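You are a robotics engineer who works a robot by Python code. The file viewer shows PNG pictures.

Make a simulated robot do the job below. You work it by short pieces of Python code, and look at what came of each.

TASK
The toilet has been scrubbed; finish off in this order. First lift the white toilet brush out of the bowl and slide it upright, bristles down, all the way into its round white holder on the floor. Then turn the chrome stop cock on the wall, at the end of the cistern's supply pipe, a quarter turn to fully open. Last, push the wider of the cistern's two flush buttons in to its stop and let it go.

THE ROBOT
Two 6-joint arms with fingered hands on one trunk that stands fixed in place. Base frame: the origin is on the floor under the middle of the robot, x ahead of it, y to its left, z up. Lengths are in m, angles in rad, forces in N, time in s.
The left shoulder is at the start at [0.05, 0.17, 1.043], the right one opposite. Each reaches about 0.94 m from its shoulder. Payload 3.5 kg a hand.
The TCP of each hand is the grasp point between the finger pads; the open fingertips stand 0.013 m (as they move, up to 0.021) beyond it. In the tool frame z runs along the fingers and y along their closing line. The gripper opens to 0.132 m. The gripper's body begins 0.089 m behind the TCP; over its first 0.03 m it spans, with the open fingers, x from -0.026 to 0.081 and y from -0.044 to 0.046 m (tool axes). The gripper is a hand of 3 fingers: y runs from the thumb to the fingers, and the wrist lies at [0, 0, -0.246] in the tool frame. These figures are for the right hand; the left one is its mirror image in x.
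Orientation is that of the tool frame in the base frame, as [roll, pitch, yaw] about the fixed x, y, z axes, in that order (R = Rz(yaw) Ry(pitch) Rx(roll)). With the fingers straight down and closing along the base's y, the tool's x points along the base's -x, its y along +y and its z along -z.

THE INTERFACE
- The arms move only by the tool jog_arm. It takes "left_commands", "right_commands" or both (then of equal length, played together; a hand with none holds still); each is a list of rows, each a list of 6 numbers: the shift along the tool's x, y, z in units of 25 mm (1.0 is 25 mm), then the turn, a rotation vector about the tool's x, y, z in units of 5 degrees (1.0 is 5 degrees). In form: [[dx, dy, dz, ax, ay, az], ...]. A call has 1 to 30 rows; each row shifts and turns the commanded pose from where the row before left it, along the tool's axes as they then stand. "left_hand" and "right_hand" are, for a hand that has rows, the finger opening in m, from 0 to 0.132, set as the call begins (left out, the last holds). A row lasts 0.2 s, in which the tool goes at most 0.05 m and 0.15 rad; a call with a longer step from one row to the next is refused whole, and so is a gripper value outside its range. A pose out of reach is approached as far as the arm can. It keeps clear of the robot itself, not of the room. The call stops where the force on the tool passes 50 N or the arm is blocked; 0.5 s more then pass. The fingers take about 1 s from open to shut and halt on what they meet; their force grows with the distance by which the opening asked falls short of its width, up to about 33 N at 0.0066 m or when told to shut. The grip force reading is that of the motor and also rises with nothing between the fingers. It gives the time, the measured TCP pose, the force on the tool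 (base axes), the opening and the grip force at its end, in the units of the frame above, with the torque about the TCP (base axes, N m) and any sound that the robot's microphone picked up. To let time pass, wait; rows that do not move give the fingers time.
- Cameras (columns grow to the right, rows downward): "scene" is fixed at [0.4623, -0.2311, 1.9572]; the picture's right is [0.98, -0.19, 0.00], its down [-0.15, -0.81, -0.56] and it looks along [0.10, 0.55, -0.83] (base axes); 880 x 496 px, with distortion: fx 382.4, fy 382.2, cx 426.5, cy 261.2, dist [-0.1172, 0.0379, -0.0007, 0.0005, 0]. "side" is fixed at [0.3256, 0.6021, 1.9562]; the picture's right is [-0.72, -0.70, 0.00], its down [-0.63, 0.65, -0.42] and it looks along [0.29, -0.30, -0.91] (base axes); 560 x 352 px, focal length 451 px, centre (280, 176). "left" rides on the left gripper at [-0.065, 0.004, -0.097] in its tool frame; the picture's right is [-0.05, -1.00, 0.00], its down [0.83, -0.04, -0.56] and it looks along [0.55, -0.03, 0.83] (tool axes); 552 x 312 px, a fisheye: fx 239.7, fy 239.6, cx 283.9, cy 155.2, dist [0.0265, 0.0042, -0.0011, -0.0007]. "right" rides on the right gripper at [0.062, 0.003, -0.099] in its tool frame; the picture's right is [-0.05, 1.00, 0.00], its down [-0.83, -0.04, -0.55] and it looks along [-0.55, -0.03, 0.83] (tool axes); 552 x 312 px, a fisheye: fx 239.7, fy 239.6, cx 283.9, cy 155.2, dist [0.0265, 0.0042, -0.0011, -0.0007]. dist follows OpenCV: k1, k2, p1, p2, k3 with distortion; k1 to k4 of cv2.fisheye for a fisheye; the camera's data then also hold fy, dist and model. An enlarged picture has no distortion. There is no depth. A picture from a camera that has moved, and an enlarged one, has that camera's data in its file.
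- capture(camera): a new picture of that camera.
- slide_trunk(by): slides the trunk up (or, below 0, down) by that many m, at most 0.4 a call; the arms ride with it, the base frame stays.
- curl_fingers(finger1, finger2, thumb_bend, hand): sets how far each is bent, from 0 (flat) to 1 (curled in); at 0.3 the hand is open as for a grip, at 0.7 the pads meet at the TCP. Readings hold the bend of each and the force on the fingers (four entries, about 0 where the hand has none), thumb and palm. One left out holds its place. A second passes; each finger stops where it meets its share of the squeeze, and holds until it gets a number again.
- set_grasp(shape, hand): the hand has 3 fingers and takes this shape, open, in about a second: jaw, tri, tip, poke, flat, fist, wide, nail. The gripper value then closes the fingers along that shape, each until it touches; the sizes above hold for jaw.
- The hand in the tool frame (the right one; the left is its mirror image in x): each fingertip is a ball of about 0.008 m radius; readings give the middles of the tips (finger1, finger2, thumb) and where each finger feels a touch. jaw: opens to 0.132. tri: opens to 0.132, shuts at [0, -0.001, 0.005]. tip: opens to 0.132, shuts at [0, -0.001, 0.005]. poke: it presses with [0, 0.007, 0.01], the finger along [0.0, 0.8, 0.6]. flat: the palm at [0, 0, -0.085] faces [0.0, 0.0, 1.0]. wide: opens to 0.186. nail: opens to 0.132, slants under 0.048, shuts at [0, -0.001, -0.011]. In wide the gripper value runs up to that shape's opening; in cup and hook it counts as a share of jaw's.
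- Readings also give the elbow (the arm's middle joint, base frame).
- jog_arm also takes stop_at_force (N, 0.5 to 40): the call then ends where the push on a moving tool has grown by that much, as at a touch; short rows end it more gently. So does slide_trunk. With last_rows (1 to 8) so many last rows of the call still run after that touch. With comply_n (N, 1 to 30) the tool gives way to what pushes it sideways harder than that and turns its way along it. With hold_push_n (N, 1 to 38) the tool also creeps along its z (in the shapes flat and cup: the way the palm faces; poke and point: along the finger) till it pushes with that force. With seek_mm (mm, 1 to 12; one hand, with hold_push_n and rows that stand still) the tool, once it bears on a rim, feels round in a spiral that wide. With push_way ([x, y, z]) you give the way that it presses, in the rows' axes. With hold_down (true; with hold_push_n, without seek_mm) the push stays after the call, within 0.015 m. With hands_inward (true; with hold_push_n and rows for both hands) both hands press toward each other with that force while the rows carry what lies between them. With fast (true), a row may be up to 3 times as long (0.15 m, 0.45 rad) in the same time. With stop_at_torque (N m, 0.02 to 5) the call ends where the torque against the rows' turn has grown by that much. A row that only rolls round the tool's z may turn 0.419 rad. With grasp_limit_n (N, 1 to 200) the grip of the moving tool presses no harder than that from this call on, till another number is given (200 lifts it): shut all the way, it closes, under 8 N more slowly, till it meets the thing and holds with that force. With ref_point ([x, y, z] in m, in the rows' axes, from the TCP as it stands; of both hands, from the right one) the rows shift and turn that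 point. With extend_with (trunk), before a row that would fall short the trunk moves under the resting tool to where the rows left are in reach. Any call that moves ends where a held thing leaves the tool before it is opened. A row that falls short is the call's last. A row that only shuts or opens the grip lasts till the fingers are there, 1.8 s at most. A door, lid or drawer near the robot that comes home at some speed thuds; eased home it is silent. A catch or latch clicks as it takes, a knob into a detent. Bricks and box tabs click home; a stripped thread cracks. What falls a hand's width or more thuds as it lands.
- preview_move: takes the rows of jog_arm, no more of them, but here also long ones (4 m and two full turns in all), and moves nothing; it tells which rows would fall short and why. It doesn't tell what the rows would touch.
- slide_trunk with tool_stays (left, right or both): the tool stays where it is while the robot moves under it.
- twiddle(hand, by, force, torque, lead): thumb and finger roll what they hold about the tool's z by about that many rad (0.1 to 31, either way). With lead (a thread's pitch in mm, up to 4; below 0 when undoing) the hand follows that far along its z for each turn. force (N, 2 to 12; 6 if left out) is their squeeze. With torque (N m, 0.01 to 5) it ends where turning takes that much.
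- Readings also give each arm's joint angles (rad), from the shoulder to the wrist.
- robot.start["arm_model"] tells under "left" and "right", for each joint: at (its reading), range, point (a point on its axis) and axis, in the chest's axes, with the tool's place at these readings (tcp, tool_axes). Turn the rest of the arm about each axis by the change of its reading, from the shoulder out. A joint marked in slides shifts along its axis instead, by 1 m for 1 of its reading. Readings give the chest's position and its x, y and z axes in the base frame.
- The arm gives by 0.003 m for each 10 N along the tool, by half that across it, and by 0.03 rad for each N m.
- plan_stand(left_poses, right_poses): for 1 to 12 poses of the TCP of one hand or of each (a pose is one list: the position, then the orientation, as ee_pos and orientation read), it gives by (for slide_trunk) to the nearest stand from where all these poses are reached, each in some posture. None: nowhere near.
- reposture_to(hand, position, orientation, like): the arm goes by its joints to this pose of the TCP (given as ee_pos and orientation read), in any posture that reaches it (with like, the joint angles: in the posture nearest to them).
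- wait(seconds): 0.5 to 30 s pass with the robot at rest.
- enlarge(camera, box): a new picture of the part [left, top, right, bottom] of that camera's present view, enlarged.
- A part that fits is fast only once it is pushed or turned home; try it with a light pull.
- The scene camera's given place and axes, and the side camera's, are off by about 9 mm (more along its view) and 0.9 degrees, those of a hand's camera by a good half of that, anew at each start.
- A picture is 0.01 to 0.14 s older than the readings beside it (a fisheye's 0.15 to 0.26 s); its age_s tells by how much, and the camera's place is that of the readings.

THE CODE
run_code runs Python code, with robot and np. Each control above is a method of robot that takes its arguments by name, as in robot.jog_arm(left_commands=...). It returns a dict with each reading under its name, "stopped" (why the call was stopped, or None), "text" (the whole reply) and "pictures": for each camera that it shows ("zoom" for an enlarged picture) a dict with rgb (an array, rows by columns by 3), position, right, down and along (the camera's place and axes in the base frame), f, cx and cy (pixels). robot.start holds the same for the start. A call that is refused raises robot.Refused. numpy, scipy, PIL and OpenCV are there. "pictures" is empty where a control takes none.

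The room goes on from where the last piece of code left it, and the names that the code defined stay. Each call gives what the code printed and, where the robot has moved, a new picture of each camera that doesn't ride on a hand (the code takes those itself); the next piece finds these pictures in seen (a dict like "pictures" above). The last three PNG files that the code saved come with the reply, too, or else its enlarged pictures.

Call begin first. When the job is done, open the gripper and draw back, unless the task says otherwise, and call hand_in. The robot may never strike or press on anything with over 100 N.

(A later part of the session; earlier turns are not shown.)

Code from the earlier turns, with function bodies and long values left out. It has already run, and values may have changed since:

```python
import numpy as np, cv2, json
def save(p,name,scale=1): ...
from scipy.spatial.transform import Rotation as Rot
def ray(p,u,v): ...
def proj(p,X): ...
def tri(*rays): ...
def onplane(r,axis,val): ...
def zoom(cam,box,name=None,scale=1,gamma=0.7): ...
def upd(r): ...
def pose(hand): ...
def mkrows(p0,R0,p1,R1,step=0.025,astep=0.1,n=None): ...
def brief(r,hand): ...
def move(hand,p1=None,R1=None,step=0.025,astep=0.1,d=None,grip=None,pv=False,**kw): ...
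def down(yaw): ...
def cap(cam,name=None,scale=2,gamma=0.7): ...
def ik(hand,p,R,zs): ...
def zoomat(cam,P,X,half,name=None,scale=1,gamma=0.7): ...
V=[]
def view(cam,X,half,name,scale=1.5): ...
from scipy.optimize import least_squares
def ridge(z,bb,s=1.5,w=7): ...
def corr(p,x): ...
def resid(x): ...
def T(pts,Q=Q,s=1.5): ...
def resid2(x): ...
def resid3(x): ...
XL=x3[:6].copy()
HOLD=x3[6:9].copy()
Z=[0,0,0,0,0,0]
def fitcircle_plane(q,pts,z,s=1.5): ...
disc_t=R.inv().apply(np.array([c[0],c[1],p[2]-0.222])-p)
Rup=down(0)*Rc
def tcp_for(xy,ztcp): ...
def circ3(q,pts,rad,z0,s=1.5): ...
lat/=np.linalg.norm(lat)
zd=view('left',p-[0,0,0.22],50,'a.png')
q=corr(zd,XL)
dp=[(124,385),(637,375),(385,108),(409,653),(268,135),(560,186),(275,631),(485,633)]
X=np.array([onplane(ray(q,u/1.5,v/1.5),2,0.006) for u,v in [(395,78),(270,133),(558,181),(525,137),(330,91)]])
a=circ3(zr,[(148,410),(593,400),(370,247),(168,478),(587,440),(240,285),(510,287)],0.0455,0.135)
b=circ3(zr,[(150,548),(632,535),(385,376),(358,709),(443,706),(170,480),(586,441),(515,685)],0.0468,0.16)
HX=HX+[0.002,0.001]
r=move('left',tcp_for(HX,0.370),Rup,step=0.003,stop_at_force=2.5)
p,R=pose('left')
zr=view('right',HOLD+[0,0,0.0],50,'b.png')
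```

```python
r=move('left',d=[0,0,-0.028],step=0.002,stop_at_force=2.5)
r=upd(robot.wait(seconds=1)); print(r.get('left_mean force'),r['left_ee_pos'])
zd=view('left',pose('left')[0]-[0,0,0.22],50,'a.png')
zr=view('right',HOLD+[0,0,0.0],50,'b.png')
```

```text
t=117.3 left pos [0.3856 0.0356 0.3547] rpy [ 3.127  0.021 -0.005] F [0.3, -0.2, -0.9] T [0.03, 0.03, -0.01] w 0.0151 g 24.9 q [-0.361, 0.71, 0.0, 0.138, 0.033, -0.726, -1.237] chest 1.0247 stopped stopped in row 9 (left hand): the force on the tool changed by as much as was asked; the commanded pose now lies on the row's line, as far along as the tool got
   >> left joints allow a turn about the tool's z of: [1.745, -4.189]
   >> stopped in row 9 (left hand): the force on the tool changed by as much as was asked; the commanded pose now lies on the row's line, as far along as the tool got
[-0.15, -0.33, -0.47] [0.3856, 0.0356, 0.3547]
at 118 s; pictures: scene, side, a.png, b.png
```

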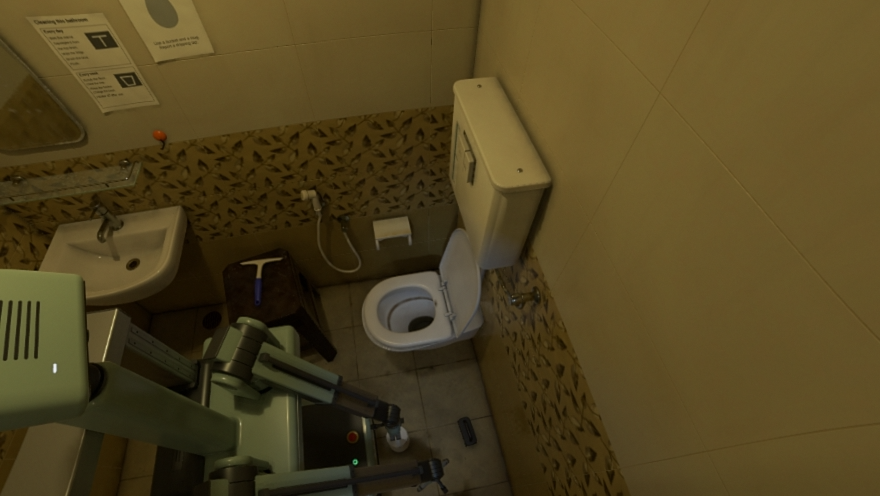

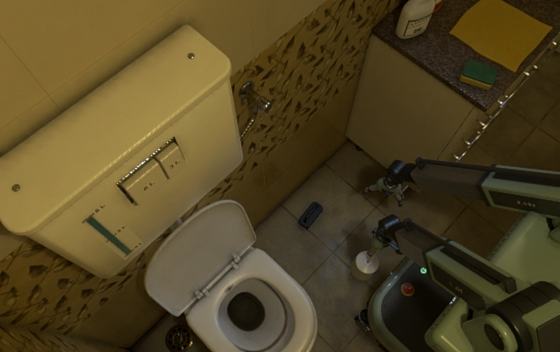

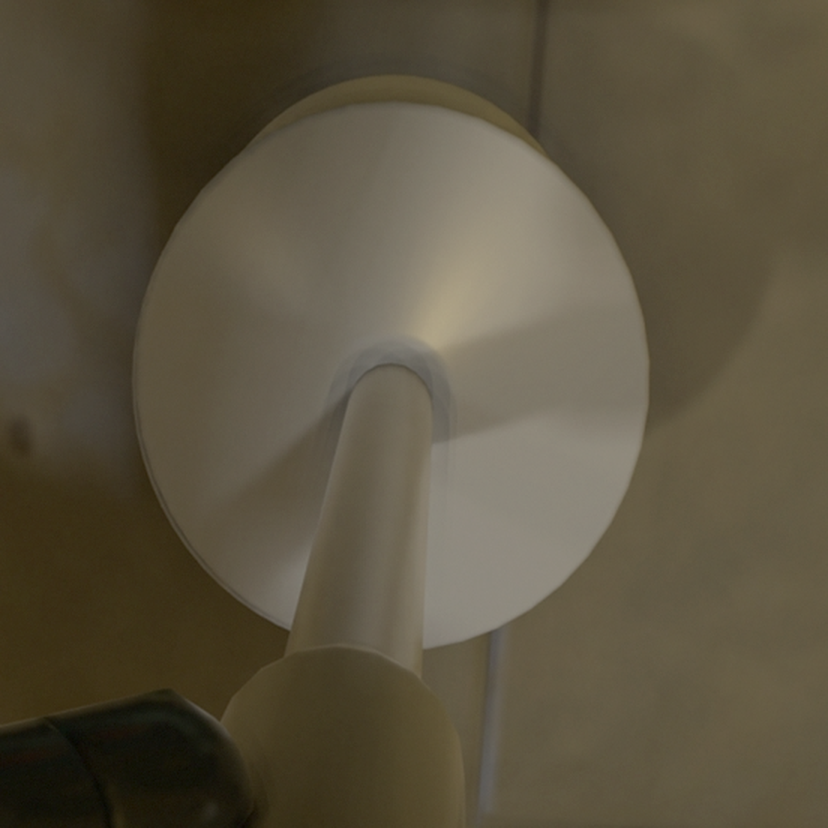

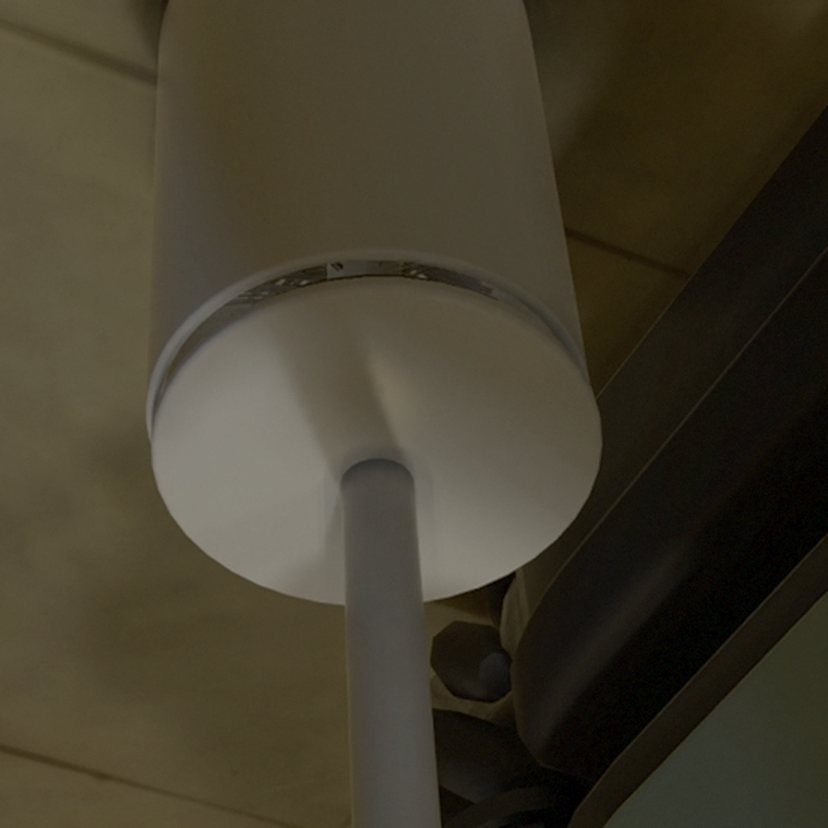

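```python
q=corr(zd,XL)
print('L disc',circ3(q,[(136,380),(650,372),(395,101),(424,648),(246,150),(552,162),(292,629),(497,629)],0.0468,0.135))
X=np.array([onplane(ray(q,u/1.5,v/1.5),2,0.006) for u,v in [(392,74),(250,145),(550,160),(520,125),(320,90)]]); print(least_squares(lambda c:np.hypot(X[:,0]-c[0],X[:,1]-c[1])-0.0457,[0.381,0.035]).x)
r=move('left',d=[0,0,0.004],step=0.002)
r=move('left',d=[0.001,-0.0025,0.0],step=0.002)
r=move('left',d=[0,0,-0.014],step=0.001,stop_at_force=3)
r=upd(robot.wait(seconds=1)); print(r.get('left_mean force'),r['left_ee_pos'])
zd=view('left',pose('left')[0]-[0,0,0.22],50,'a.png')
zr=view('right',HOLD+[0,0,0.0],50,'b.png')
```

```text
L disc (array([0.3831, 0.0379, 0.1358]), np.float64(0.00029775873835712757))
[0.3799 0.0361]
t=119.2 left pos [0.3859 0.0377 0.3595] rpy [ 3.127  0.021 -0.005] F [-0.1, 0.0, -1.1] T [0.01, -0.01, -0.02] w 0.0151 g 25.1 q [-0.361, 0.716, 0.0, 0.134, 0.033, -0.73, -1.237] chest 1.0247 stopped None
   >> left joints allow a turn about the tool's z of: [1.745, -4.189]
t=120.1 left pos [0.3873 0.0353 0.3605] rpy [ 3.127  0.021 -0.005] F [-0.2, 0.2, -1.0] T [0.04, 0.0, -0.01] w 0.0151 g 24.7 q [-0.365, 0.719, 0.0, 0.136, 0.033, -0.731, -1.234] chest 1.0247 stopped None
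   >> left joints allow a turn about the tool's z of: [1.745, -4.189]
t=122.2 left pos [0.385  0.0354 0.3561] rpy [ 3.127  0.021 -0.005] F [1.3, -0.6, -0.6] T [0.0, -0.02, 0.0] w 0.0154 g 24.5 q [-0.367, 0.712, 0.0, 0.138, 0.033, -0.726, -1.234] chest 1.0247 stopped stopped in row 8 (left hand): the force on the tool changed by as much as was asked; the commanded pose now lies on the row's line, as far along as the tool got
   >> left joints allow a turn about the tool's z of: [1.745, -4.189]
   >> stopped in row 8 (left hand): the force on the tool changed by as much as was asked; the commanded pose now lies on the row's line, as far along as the tool got
[0.07, 0.11, -0.46] [0.385, 0.0353, 0.3561]
at 123 s; pictures: scene, side, a.png, b.png
```

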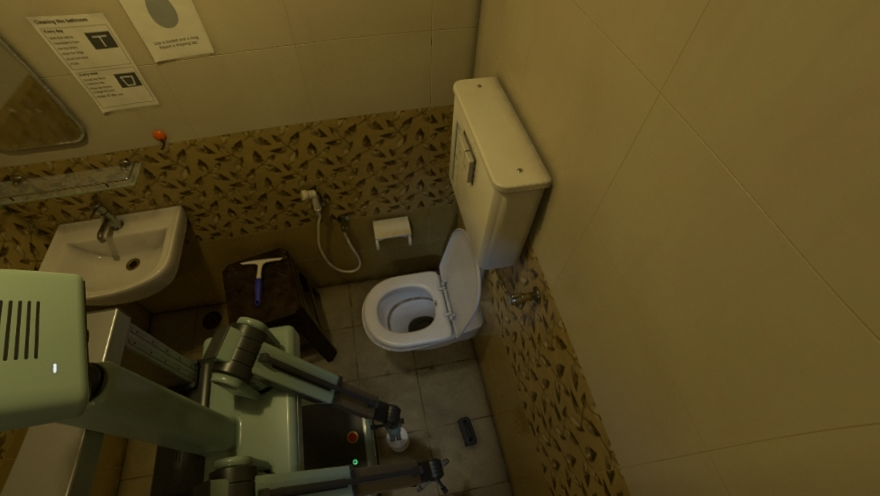

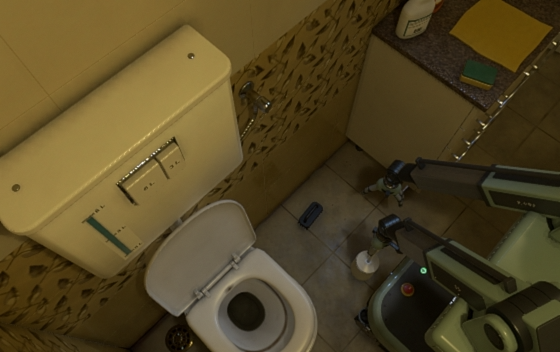

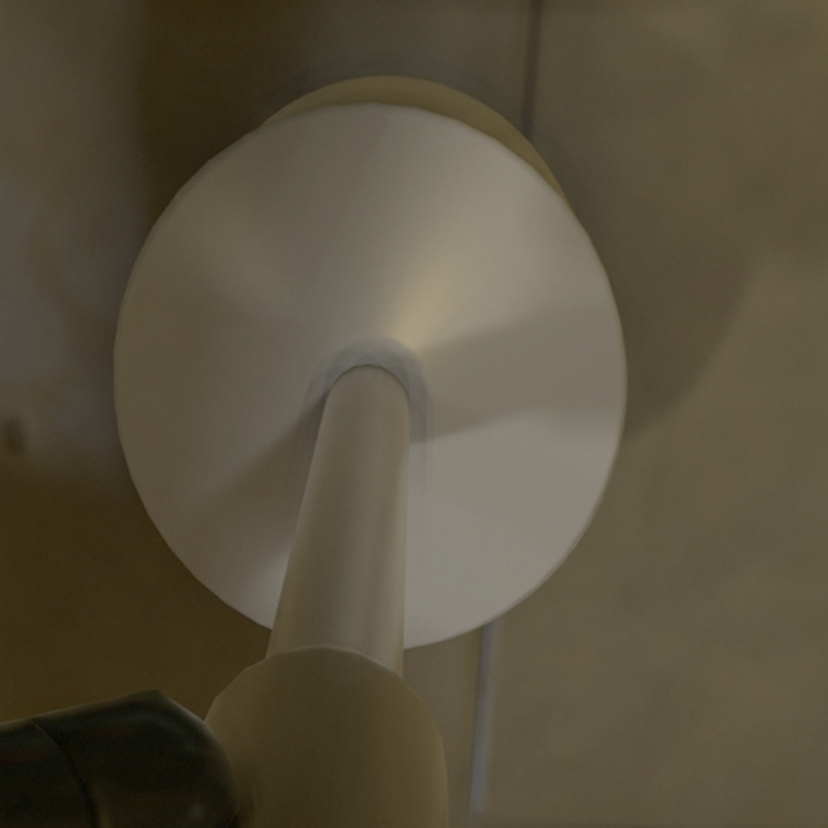

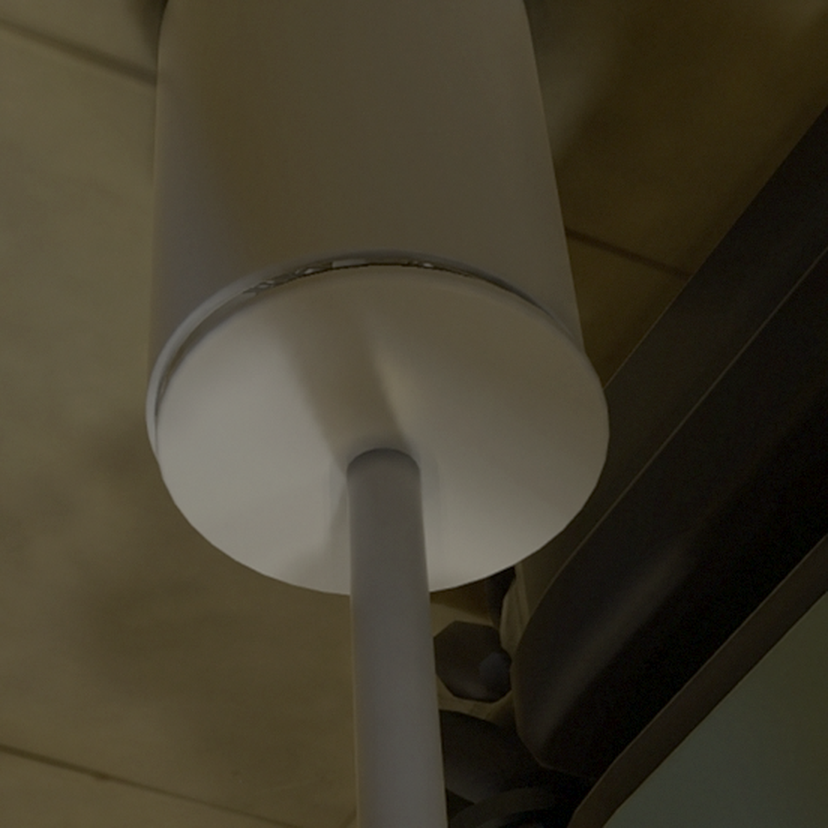

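```python
r=move('left',d=[0,0,0.004],step=0.002)
r=move('left',d=[0.0016,0.0016,0.0],step=0.002)
zd=view('left',pose('left')[0]-[0,0,0.22],50,'c.png')
r=move('left',d=[0,0,-0.014],step=0.001,stop_at_force=4)
r=upd(robot.wait(seconds=1)); print(r.get('left_mean force'),r['left_ee_pos'])
zd=view('left',pose('left')[0]-[0,0,0.22],50,'a.png')
zr=view('right',HOLD+[0,0,0.0],50,'b.png')
```

```text
t=124.1 left pos [0.3846 0.0355 0.3597] rpy [ 3.127  0.021 -0.005] F [-0.3, -0.5, -1.1] T [0.0, -0.04, -0.01] w 0.0153 g 25.7 q [-0.367, 0.717, 0.0, 0.134, 0.033, -0.731, -1.232] chest 1.0247 stopped None
   >> left joints allow a turn about the tool's z of: [1.745, -4.189]
t=124.8 left pos [0.3876 0.0372 0.3594] rpy [ 3.127  0.021 -0.005] F [0.1, 0.1, -1.2] T [-0.02, 0.03, -0.05] w 0.0153 g 24.8 q [-0.361, 0.719, 0.0, 0.136, 0.033, -0.733, -1.239] chest 1.0247 stopped None
   >> left joints allow a turn about the tool's z of: [1.745, -4.189]
t=126.8 left pos [0.3882 0.0362 0.3557] rpy [ 3.127  0.021 -0.005] F [-0.2, -0.4, -0.4] T [0.03, -0.01, 0.02] w 0.0151 g 24.8 q [-0.361, 0.714, 0.0, 0.14, 0.033, -0.73, -1.237] chest 1.0247 stopped stopped in row 8 (left hand): the force on the tool changed by as much as was asked; the commanded pose now lies on the row's line, as far along as the tool got
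   >> left joints allow a turn about the tool's z of: [1.745, -4.189]
   >> stopped in row 8 (left hand): the force on the tool changed by as much as was asked; the commanded pose now lies on the row's line, as far along as the tool got
[-0.18, -0.3, -0.29] [0.3882, 0.0362, 0.3557]
at 128 s; pictures: scene, side, c.png, a.png, b.png
```

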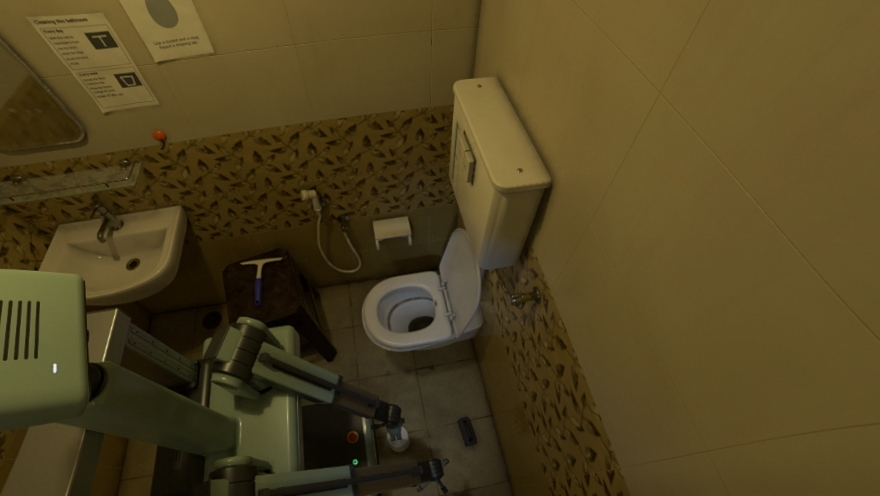

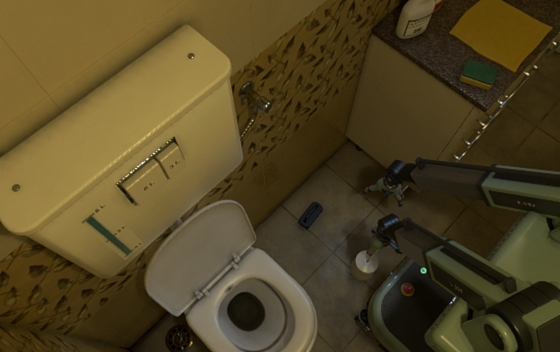

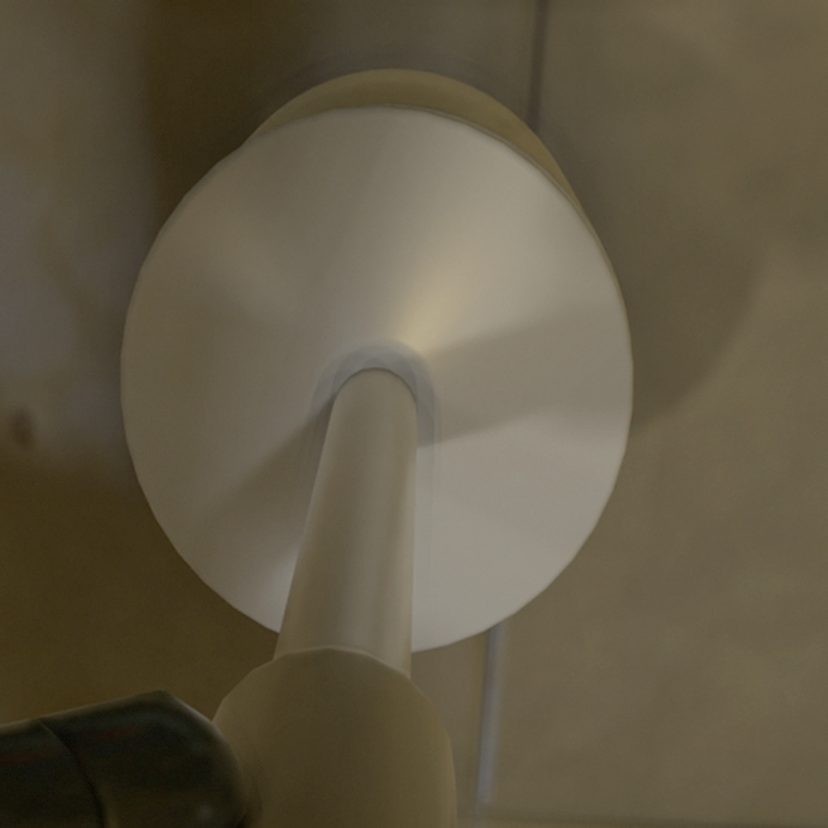

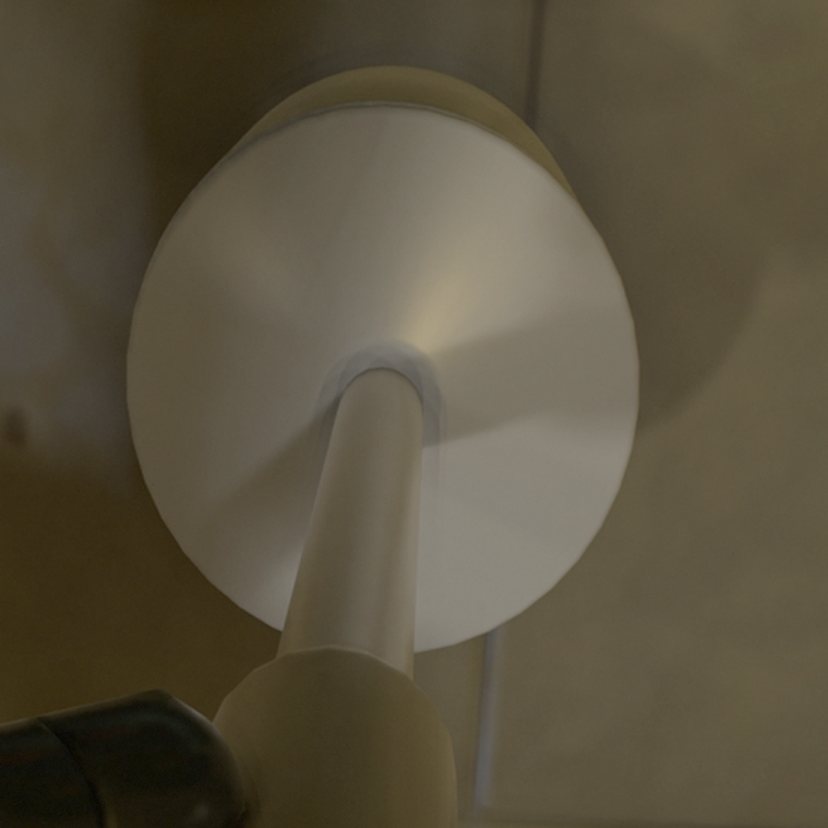

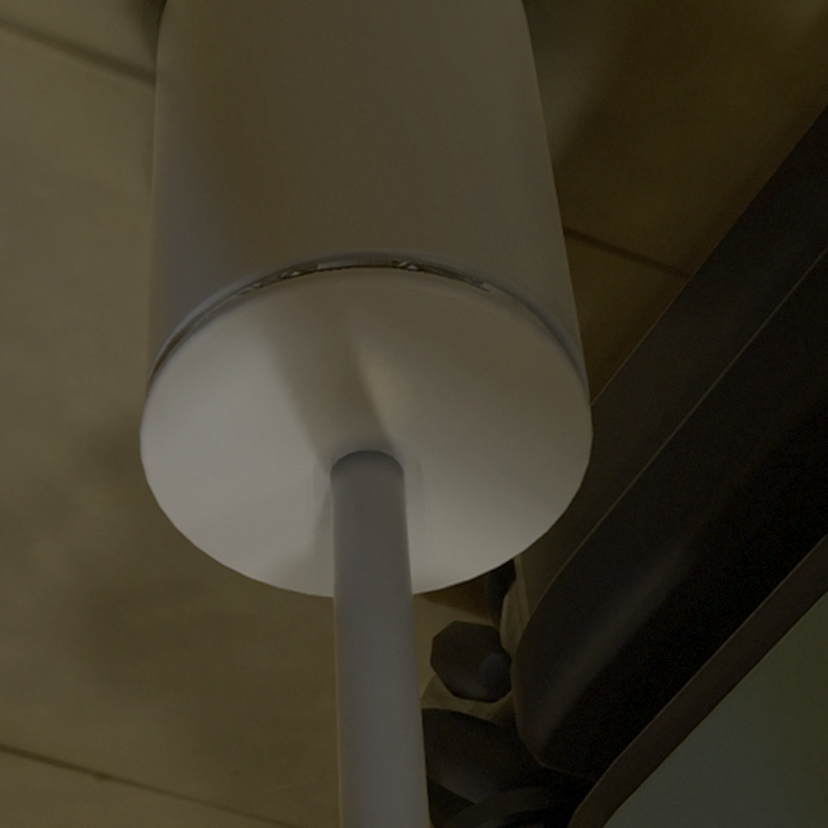

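```python
q0=corr(V[0],XL)
print('rim',circ3(q0,[(173,205),(537,232),(345,0),(365,427)],0.0457,0.135))
print('inner floor',circ3(q0,[(239,190),(524,205),(380,31),(385,366)],0.0428,0.01))
q1=corr(V[1],XL)
print('rim',circ3(q1,[(240,385),(587,380),(415,192),(413,564)],0.0457,0.135))
print('inner floor',circ3(q1,[(267,320),(539,310),(402,458),(320,428),(490,420)],0.0428,0.01))
print('outer base',circ3(q1,[(403,147),(300,200),(505,196),(350,162),(460,161)],0.0457,0.0))
print(robot.enlarge(camera='right',box=[262,160,330,200])['text'])
zz=zoom('right',[255,160,335,205],'a.png',2,gamma=0.5)
```

```text
rim (array([0.3811, 0.0343, 0.1317]), np.float64(6.478724231401972e-05))
inner floor (array([0.3797, 0.0361, 0.0448]), np.float64(2.5265282449574156e-05))
rim (array([0.3804, 0.0355, 0.1372]), np.float64(2.3469759596890516e-05))
inner floor (array([0.3806, 0.0298, 0.0491]), np.float64(0.00025839618101850675))
outer base (array([0.38  , 0.0316, 0.025 ]), np.float64(0.00032928891385654996))
7.97 times; it has an f, cx and cy of its own
at 128 s; pictures: a.png
```

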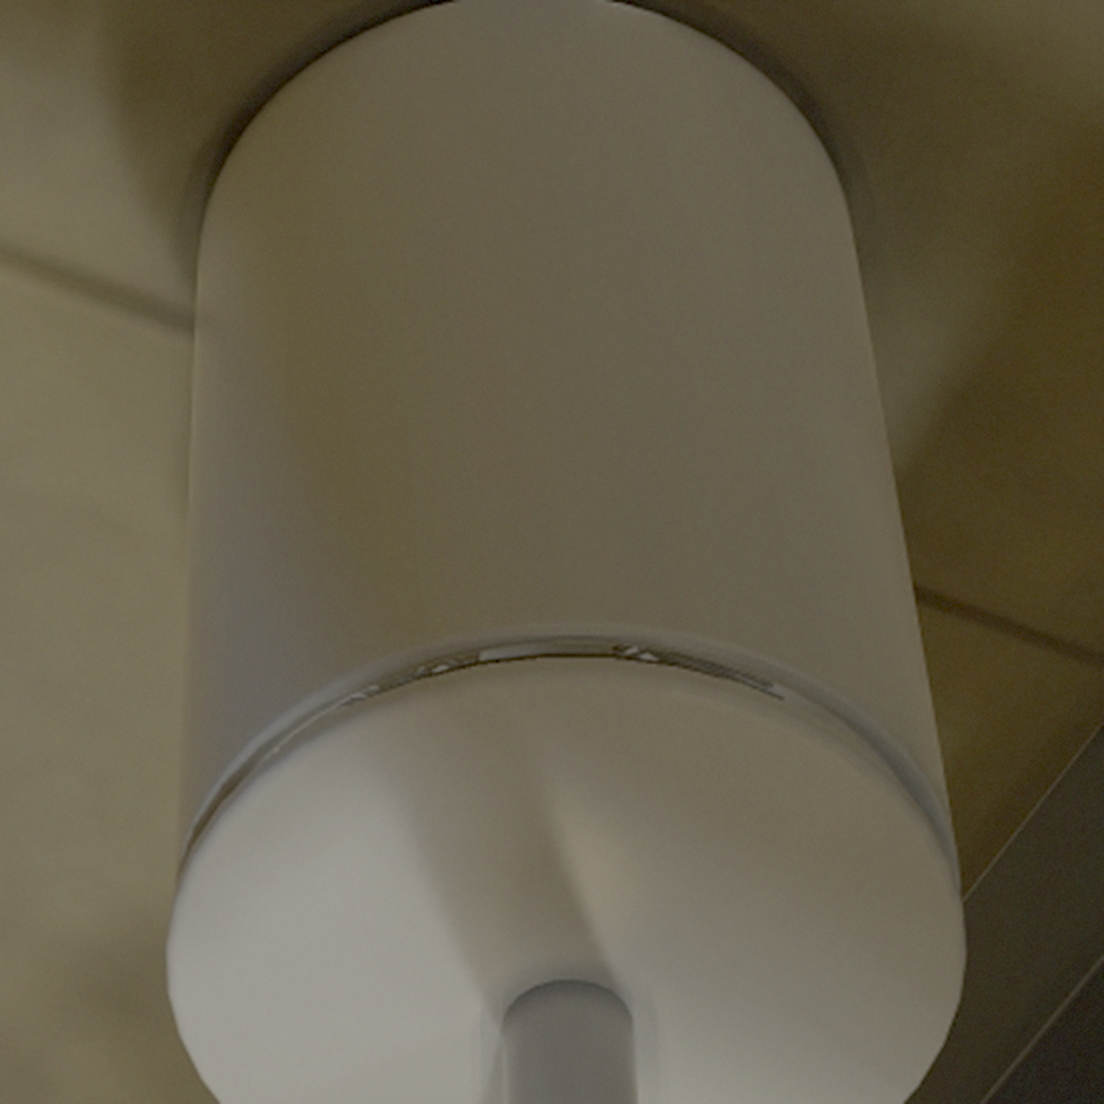

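```python
r=move('left',d=[0,0,0.003],step=0.002)
r=move('left',d=[-0.001,0.0,0.0],step=0.002)
r=upd(robot.jog_arm(left_commands=[Z]*12,hold_push_n=7)); brief(r,'left'); print(r.get('left_mean force'))
zd=view('left',pose('left')[0]-[0,0,0.22],50,'a.png')
zr=view('right',HOLD+[0,0,0.0],50,'b.png')
```

```text
t=128.7 left pos [0.3878 0.0365 0.3584] rpy [ 3.127  0.021 -0.005] F [-0.3, -0.4, -1.3] T [-0.02, 0.01, 0.01] w 0.0151 g 24.9 q [-0.361, 0.717, 0.0, 0.138, 0.033, -0.731, -1.237] chest 1.0247 stopped None
   >> left joints allow a turn about the tool's z of: [1.745, -4.189]
t=129.0 left pos [0.3877 0.0365 0.3585] rpy [ 3.127  0.021 -0.005] F [-0.1, -0.8, -2.8] T [-0.01, -0.02, -0.06] w 0.0151 g 25.1 q [-0.361, 0.717, 0.0, 0.136, 0.033, -0.731, -1.237] chest 1.0247 stopped None
   >> left joints allow a turn about the tool's z of: [1.745, -4.189]
t=131.6 left pos [0.3868 0.0367 0.3555] rpy [ 3.127  0.021 -0.005] F [0.9, -1.1, 5.4] T [0.02, 0.02, 0.0] w 0.0151 g 25.1 q [-0.361, 0.712, 0.0, 0.14, 0.033, -0.726, -1.237] chest 1.0248 stopped None
   >> left joints allow a turn about the tool's z of: [1.745, -4.189]
[0.87, -0.52, 4.16]
at 132 s; pictures: scene, side, a.png, b.png
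```

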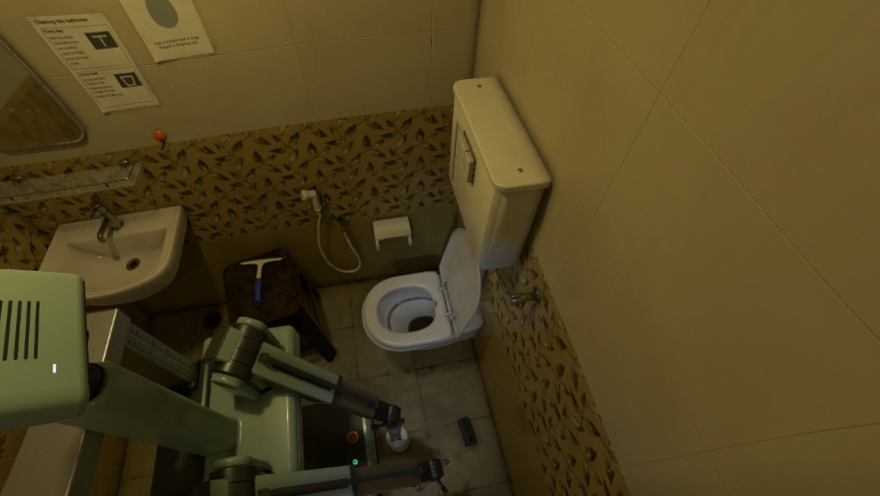

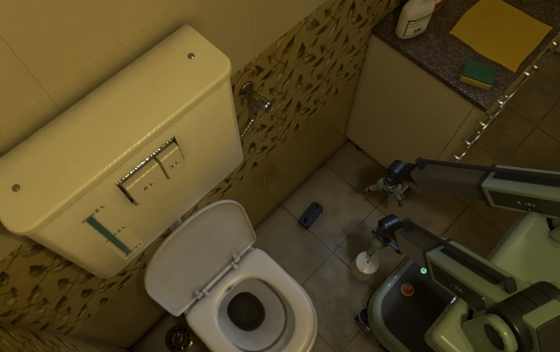

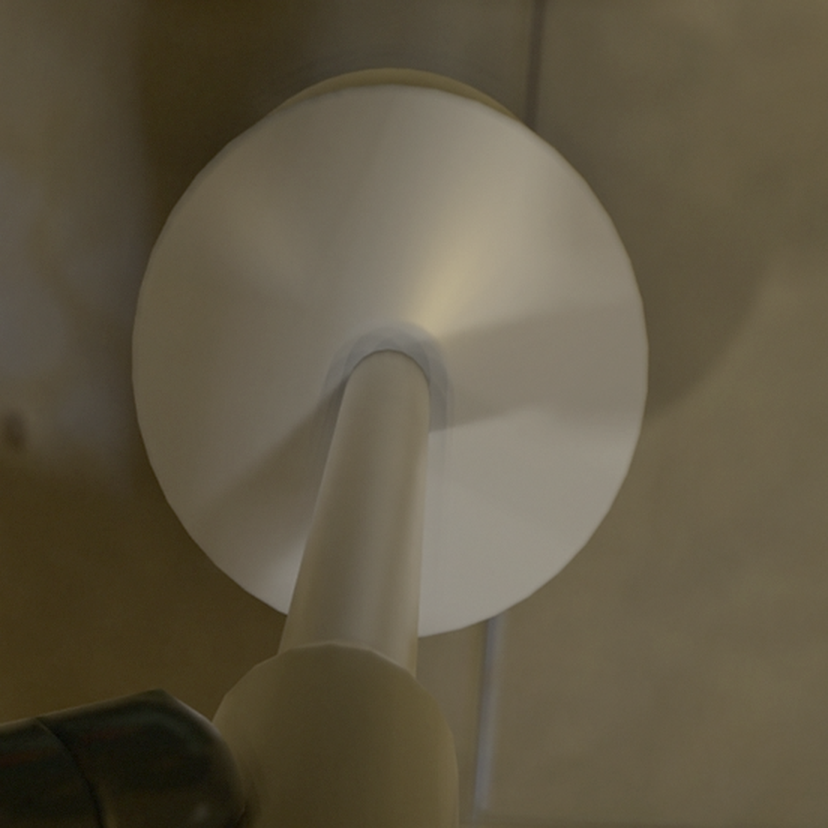

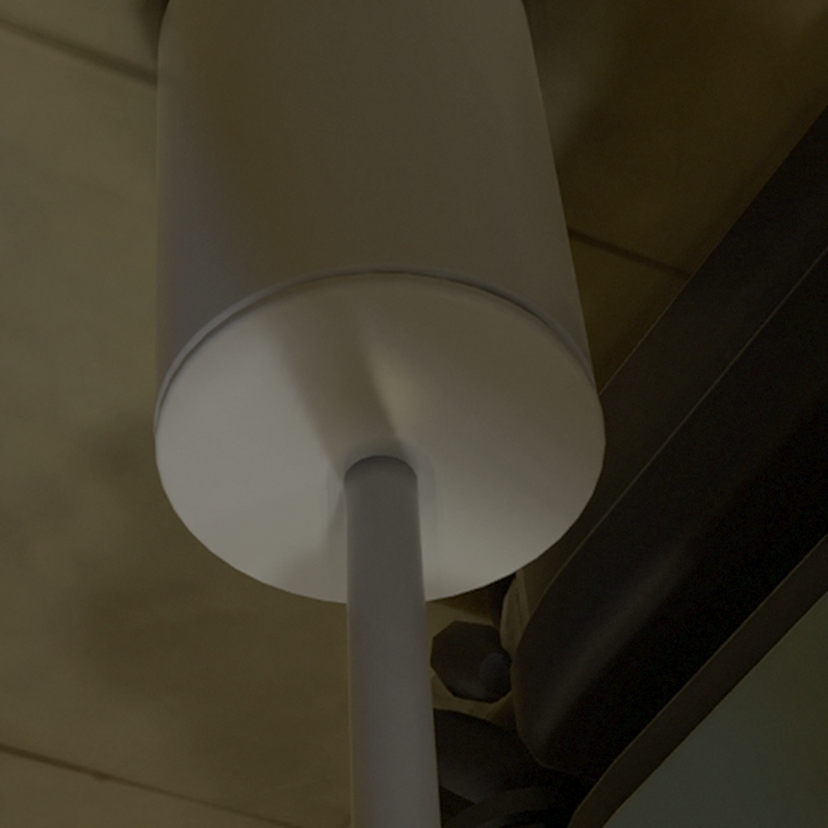

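```python
r=move('left',d=[0,0,0.007],step=0.001)
r=upd(robot.wait(seconds=1)); print(r.get('left_mean force'),r['left_ee_pos'])
zd=view('left',pose('left')[0]-[0,0,0.22],50,'a.png')
zr=view('right',HOLD+[0,0,0.0],50,'b.png')
```

```text
t=133.5 left pos [0.3859 0.0372 0.3586] rpy [ 3.127  0.021 -0.005] F [0.1, -0.6, -2.1] T [0.02, 0.01, 0.02] w 0.0151 g 24.7 q [-0.361, 0.716, 0.0, 0.136, 0.033, -0.73, -1.239] chest 1.0247 stopped None
   >> left joints allow a turn about the tool's z of: [1.745, -4.189]
[0.15, -0.03, -1.45] [0.3855, 0.0373, 0.3594]
at 135 s; pictures: scene, side, a.png, b.png
```

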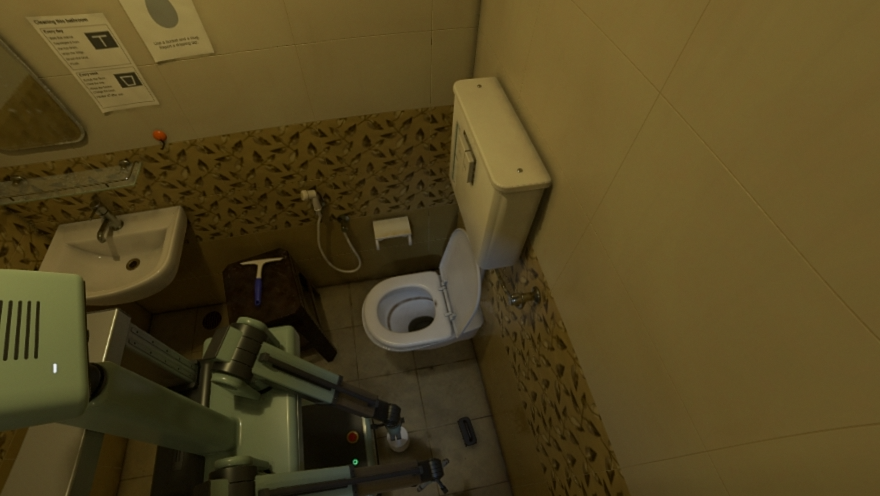

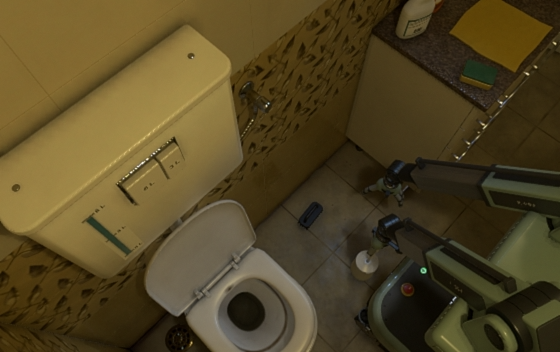

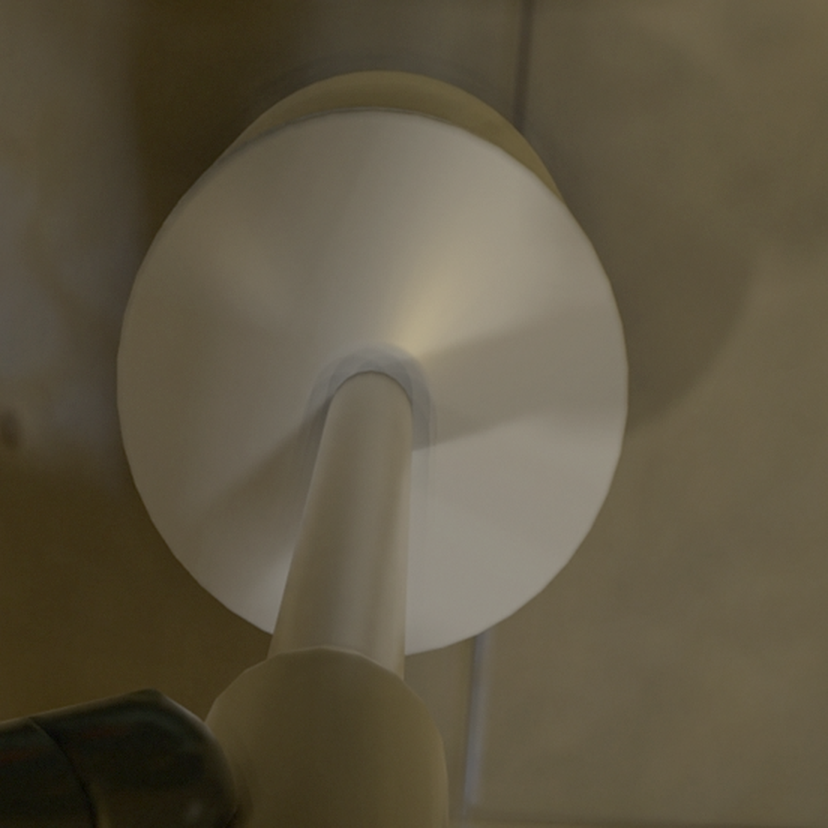

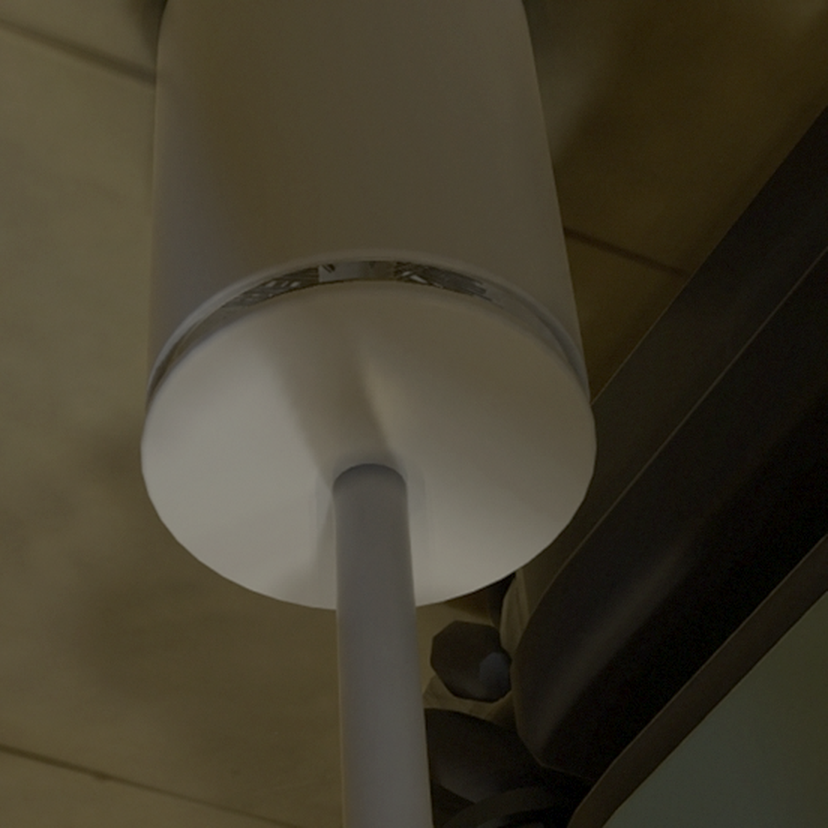

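```python
r=move('left',d=[0,0,0.02],step=0.003)
pL=pose('left')[0].copy()
print(ik('left',pL,Rup,0.87),ik('left',pL-[0,0,0.03],Rup,0.87))
r=upd(robot.slide_trunk(by=-0.15,tool_stays='left')); brief(r,'left'); brief(r,'right')
zs=r['chest position'][2]
Rv=down(298)*Rot.from_euler('y',-30,degrees=True)
for pp in ([0.46,-0.10,0.14],[0.46,-0.10,0.17],[0.47,-0.09,0.16]): print(ik('right',pp,Rv,zs))
move('right',[0.47,-0.10,0.17],Rv,pv=True)
```

```text
t=136.3 left pos [0.3865 0.0367 0.3795] rpy [ 3.127  0.021 -0.005] F [-0.2, -0.5, -1.5] T [-0.01, -0.01, 0.0] w 0.0151 g 25.0 q [-0.361, 0.74, 0.0, 0.12, 0.033, -0.756, -1.237] chest 1.0247 stopped None
   >> left joints allow a turn about the tool's z of: [1.745, -4.189]
{'L': np.float64(0.44), 'el': np.float64(-33.8), 'pan': np.float64(-20.6), 'pitch': np.float64(57.0), 'ok': True} {'L': np.float64(0.457), 'el': np.float64(-36.9), 'pan': np.float64(-20.6), 'pitch': np.float64(53.8), 'ok': True}
t=139.1 left pos [0.3869 0.0357 0.3813] rpy [ 3.127  0.021 -0.005] F [-0.5, 0.8, -0.6] T [0.03, 0.01, 0.0] w 0.0151 g 25.1 q [-0.361, 0.972, 0.0, 0.023, 0.026, -0.986, -1.227] chest 0.8763 stopped None
t=139.1 right pos [ 0.5003 -0.1519  0.1605] rpy [ 3.14  -0.002 -1.085] F [0.0, -1.3, 0.1] T [-0.01, -0.04, 0.01] w 0.1318 g 0.0 q [-0.042, 0.766, 0.0, 0.23, -0.003, -0.766, 2.7] chest 0.8763 stopped None
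{'L': np.float64(0.703), 'el': np.float64(-48.1), 'pan': np.float64(-4.7), 'pitch': np.float64(62.3), 'ok': False}
{'L': np.float64(0.681), 'el': np.float64(-46.4), 'pan': np.float64(-4.7), 'pitch': np.float64(63.8), 'ok': True}
{'L': np.float64(0.694), 'el': np.float64(-46.4), 'pan': np.float64(-3.4), 'pitch': np.float64(63.4), 'ok': True}
every row is in reach
right fingertips at the last pose, as now bent (base frame): [[0.408, -0.141, 0.159], [0.398, -0.122, 0.171], [0.535, -0.062, 0.166]]
at 139 s; pictures: scene, side
```

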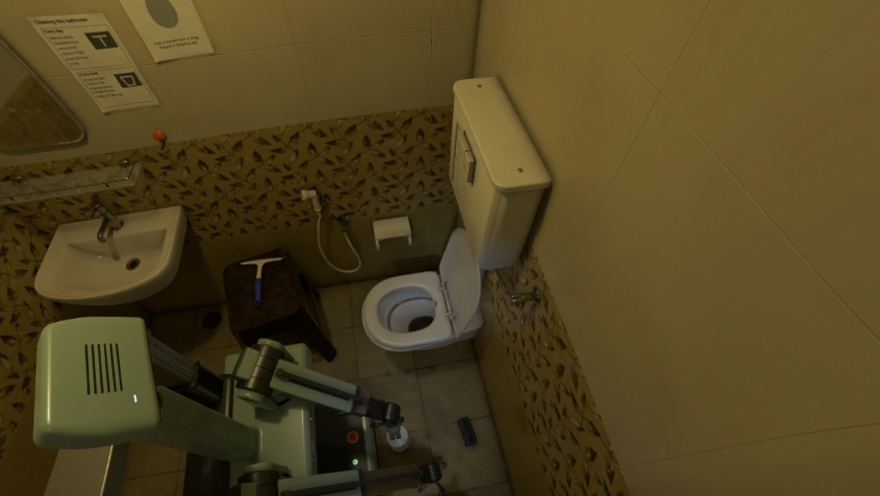

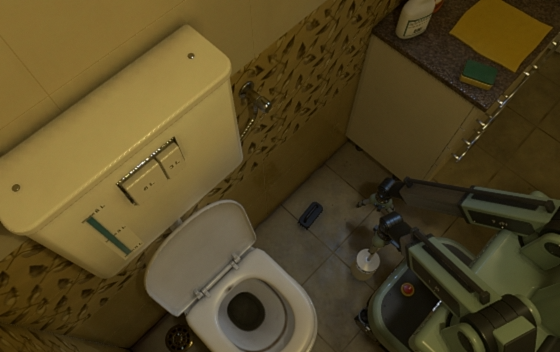

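```python
Rv=down(300)*Rot.from_euler('y',-32,degrees=True)
print(ik('right',[0.44,-0.08,0.14],Rv,zs))
move('right',[0.44,-0.08,0.14],Rv,step=0.015,astep=0.07)
zr=view('right',HOLD+[0,0,0.0],65,'b.png',2)
print(zr['position'])
```

```text
{'L': np.float64(0.697), 'el': np.float64(-49.2), 'pan': np.float64(-2.9), 'pitch': np.float64(63.0), 'ok': True}
t=141.4 right pos [ 0.4398 -0.0781  0.1386] rpy [-3.141  0.56  -1.048] F [-0.7, 0.6, -0.1] T [-0.01, -0.02, 0.02] w 0.1318 g 0.1 q [0.051, 0.71, 0.0, 0.276, 0.527, -1.098, 2.234] chest 0.8765 stopped None
   >> right joints allow a turn about the tool's z of: [0.698, -5.236]
[ 0.4884 -0.1725  0.1888]
at 141 s; pictures: scene, side, b.png
```

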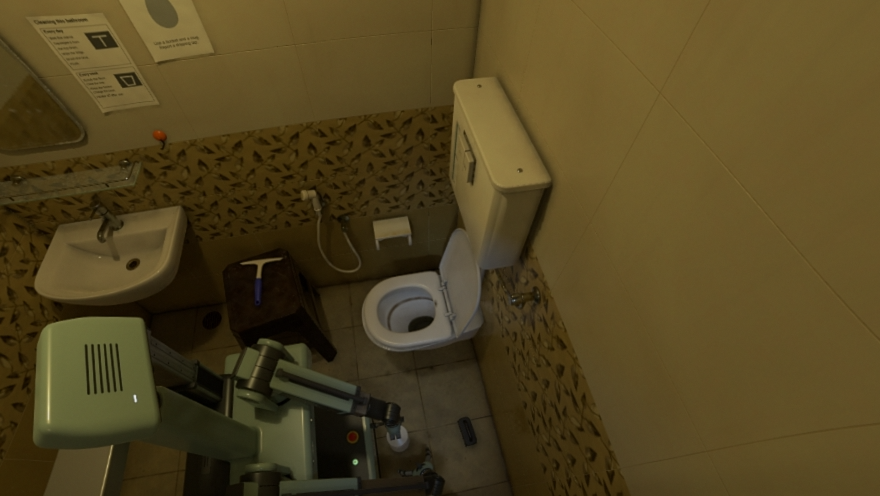

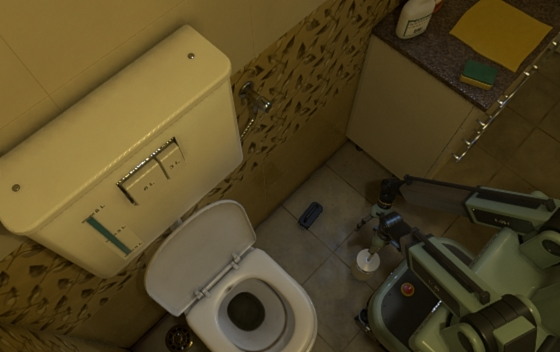

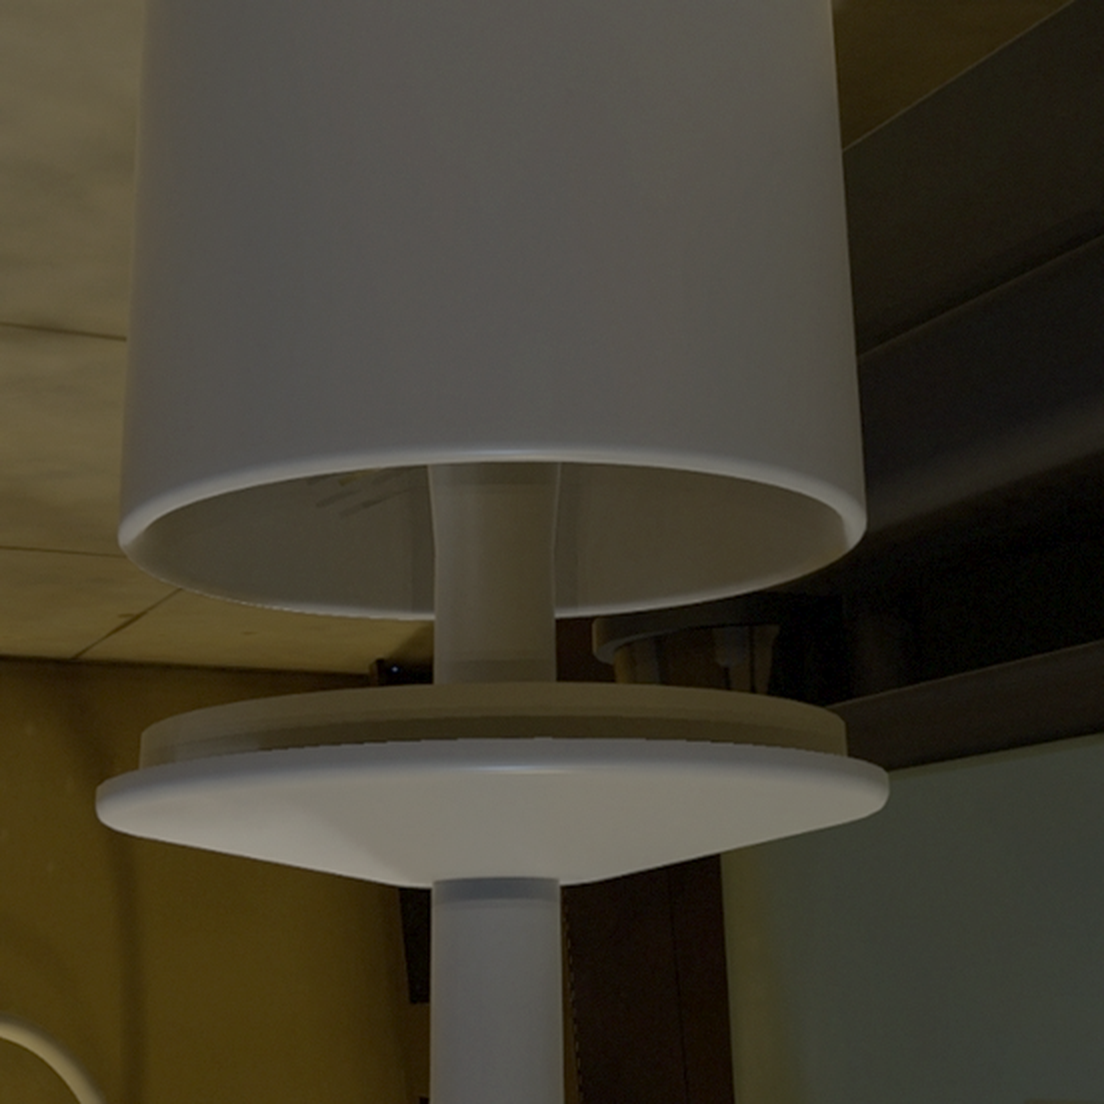

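```python
r=move('left',d=[0,0,-0.021],step=0.003,stop_at_force=2.5)
zd=view('left',pose('left')[0]-[0,0,0.22],50,'a.png',2)
zr=view('right',HOLD+[0,0,0.0],65,'b.png',2)
```

```text
t=143.4 left pos [0.3869 0.0369 0.3586] rpy [ 3.127  0.021 -0.005] F [-0.2, 0.0, -1.4] T [-0.01, 0.0, 0.0] w 0.0151 g 25.2 q [-0.361, 0.934, 0.0, 0.035, 0.028, -0.949, -1.229] chest 0.8764 stopped None
   >> left joints allow a turn about the tool's z of: [1.745, -4.189]
at 143 s; pictures: scene, side, a.png, b.png
```

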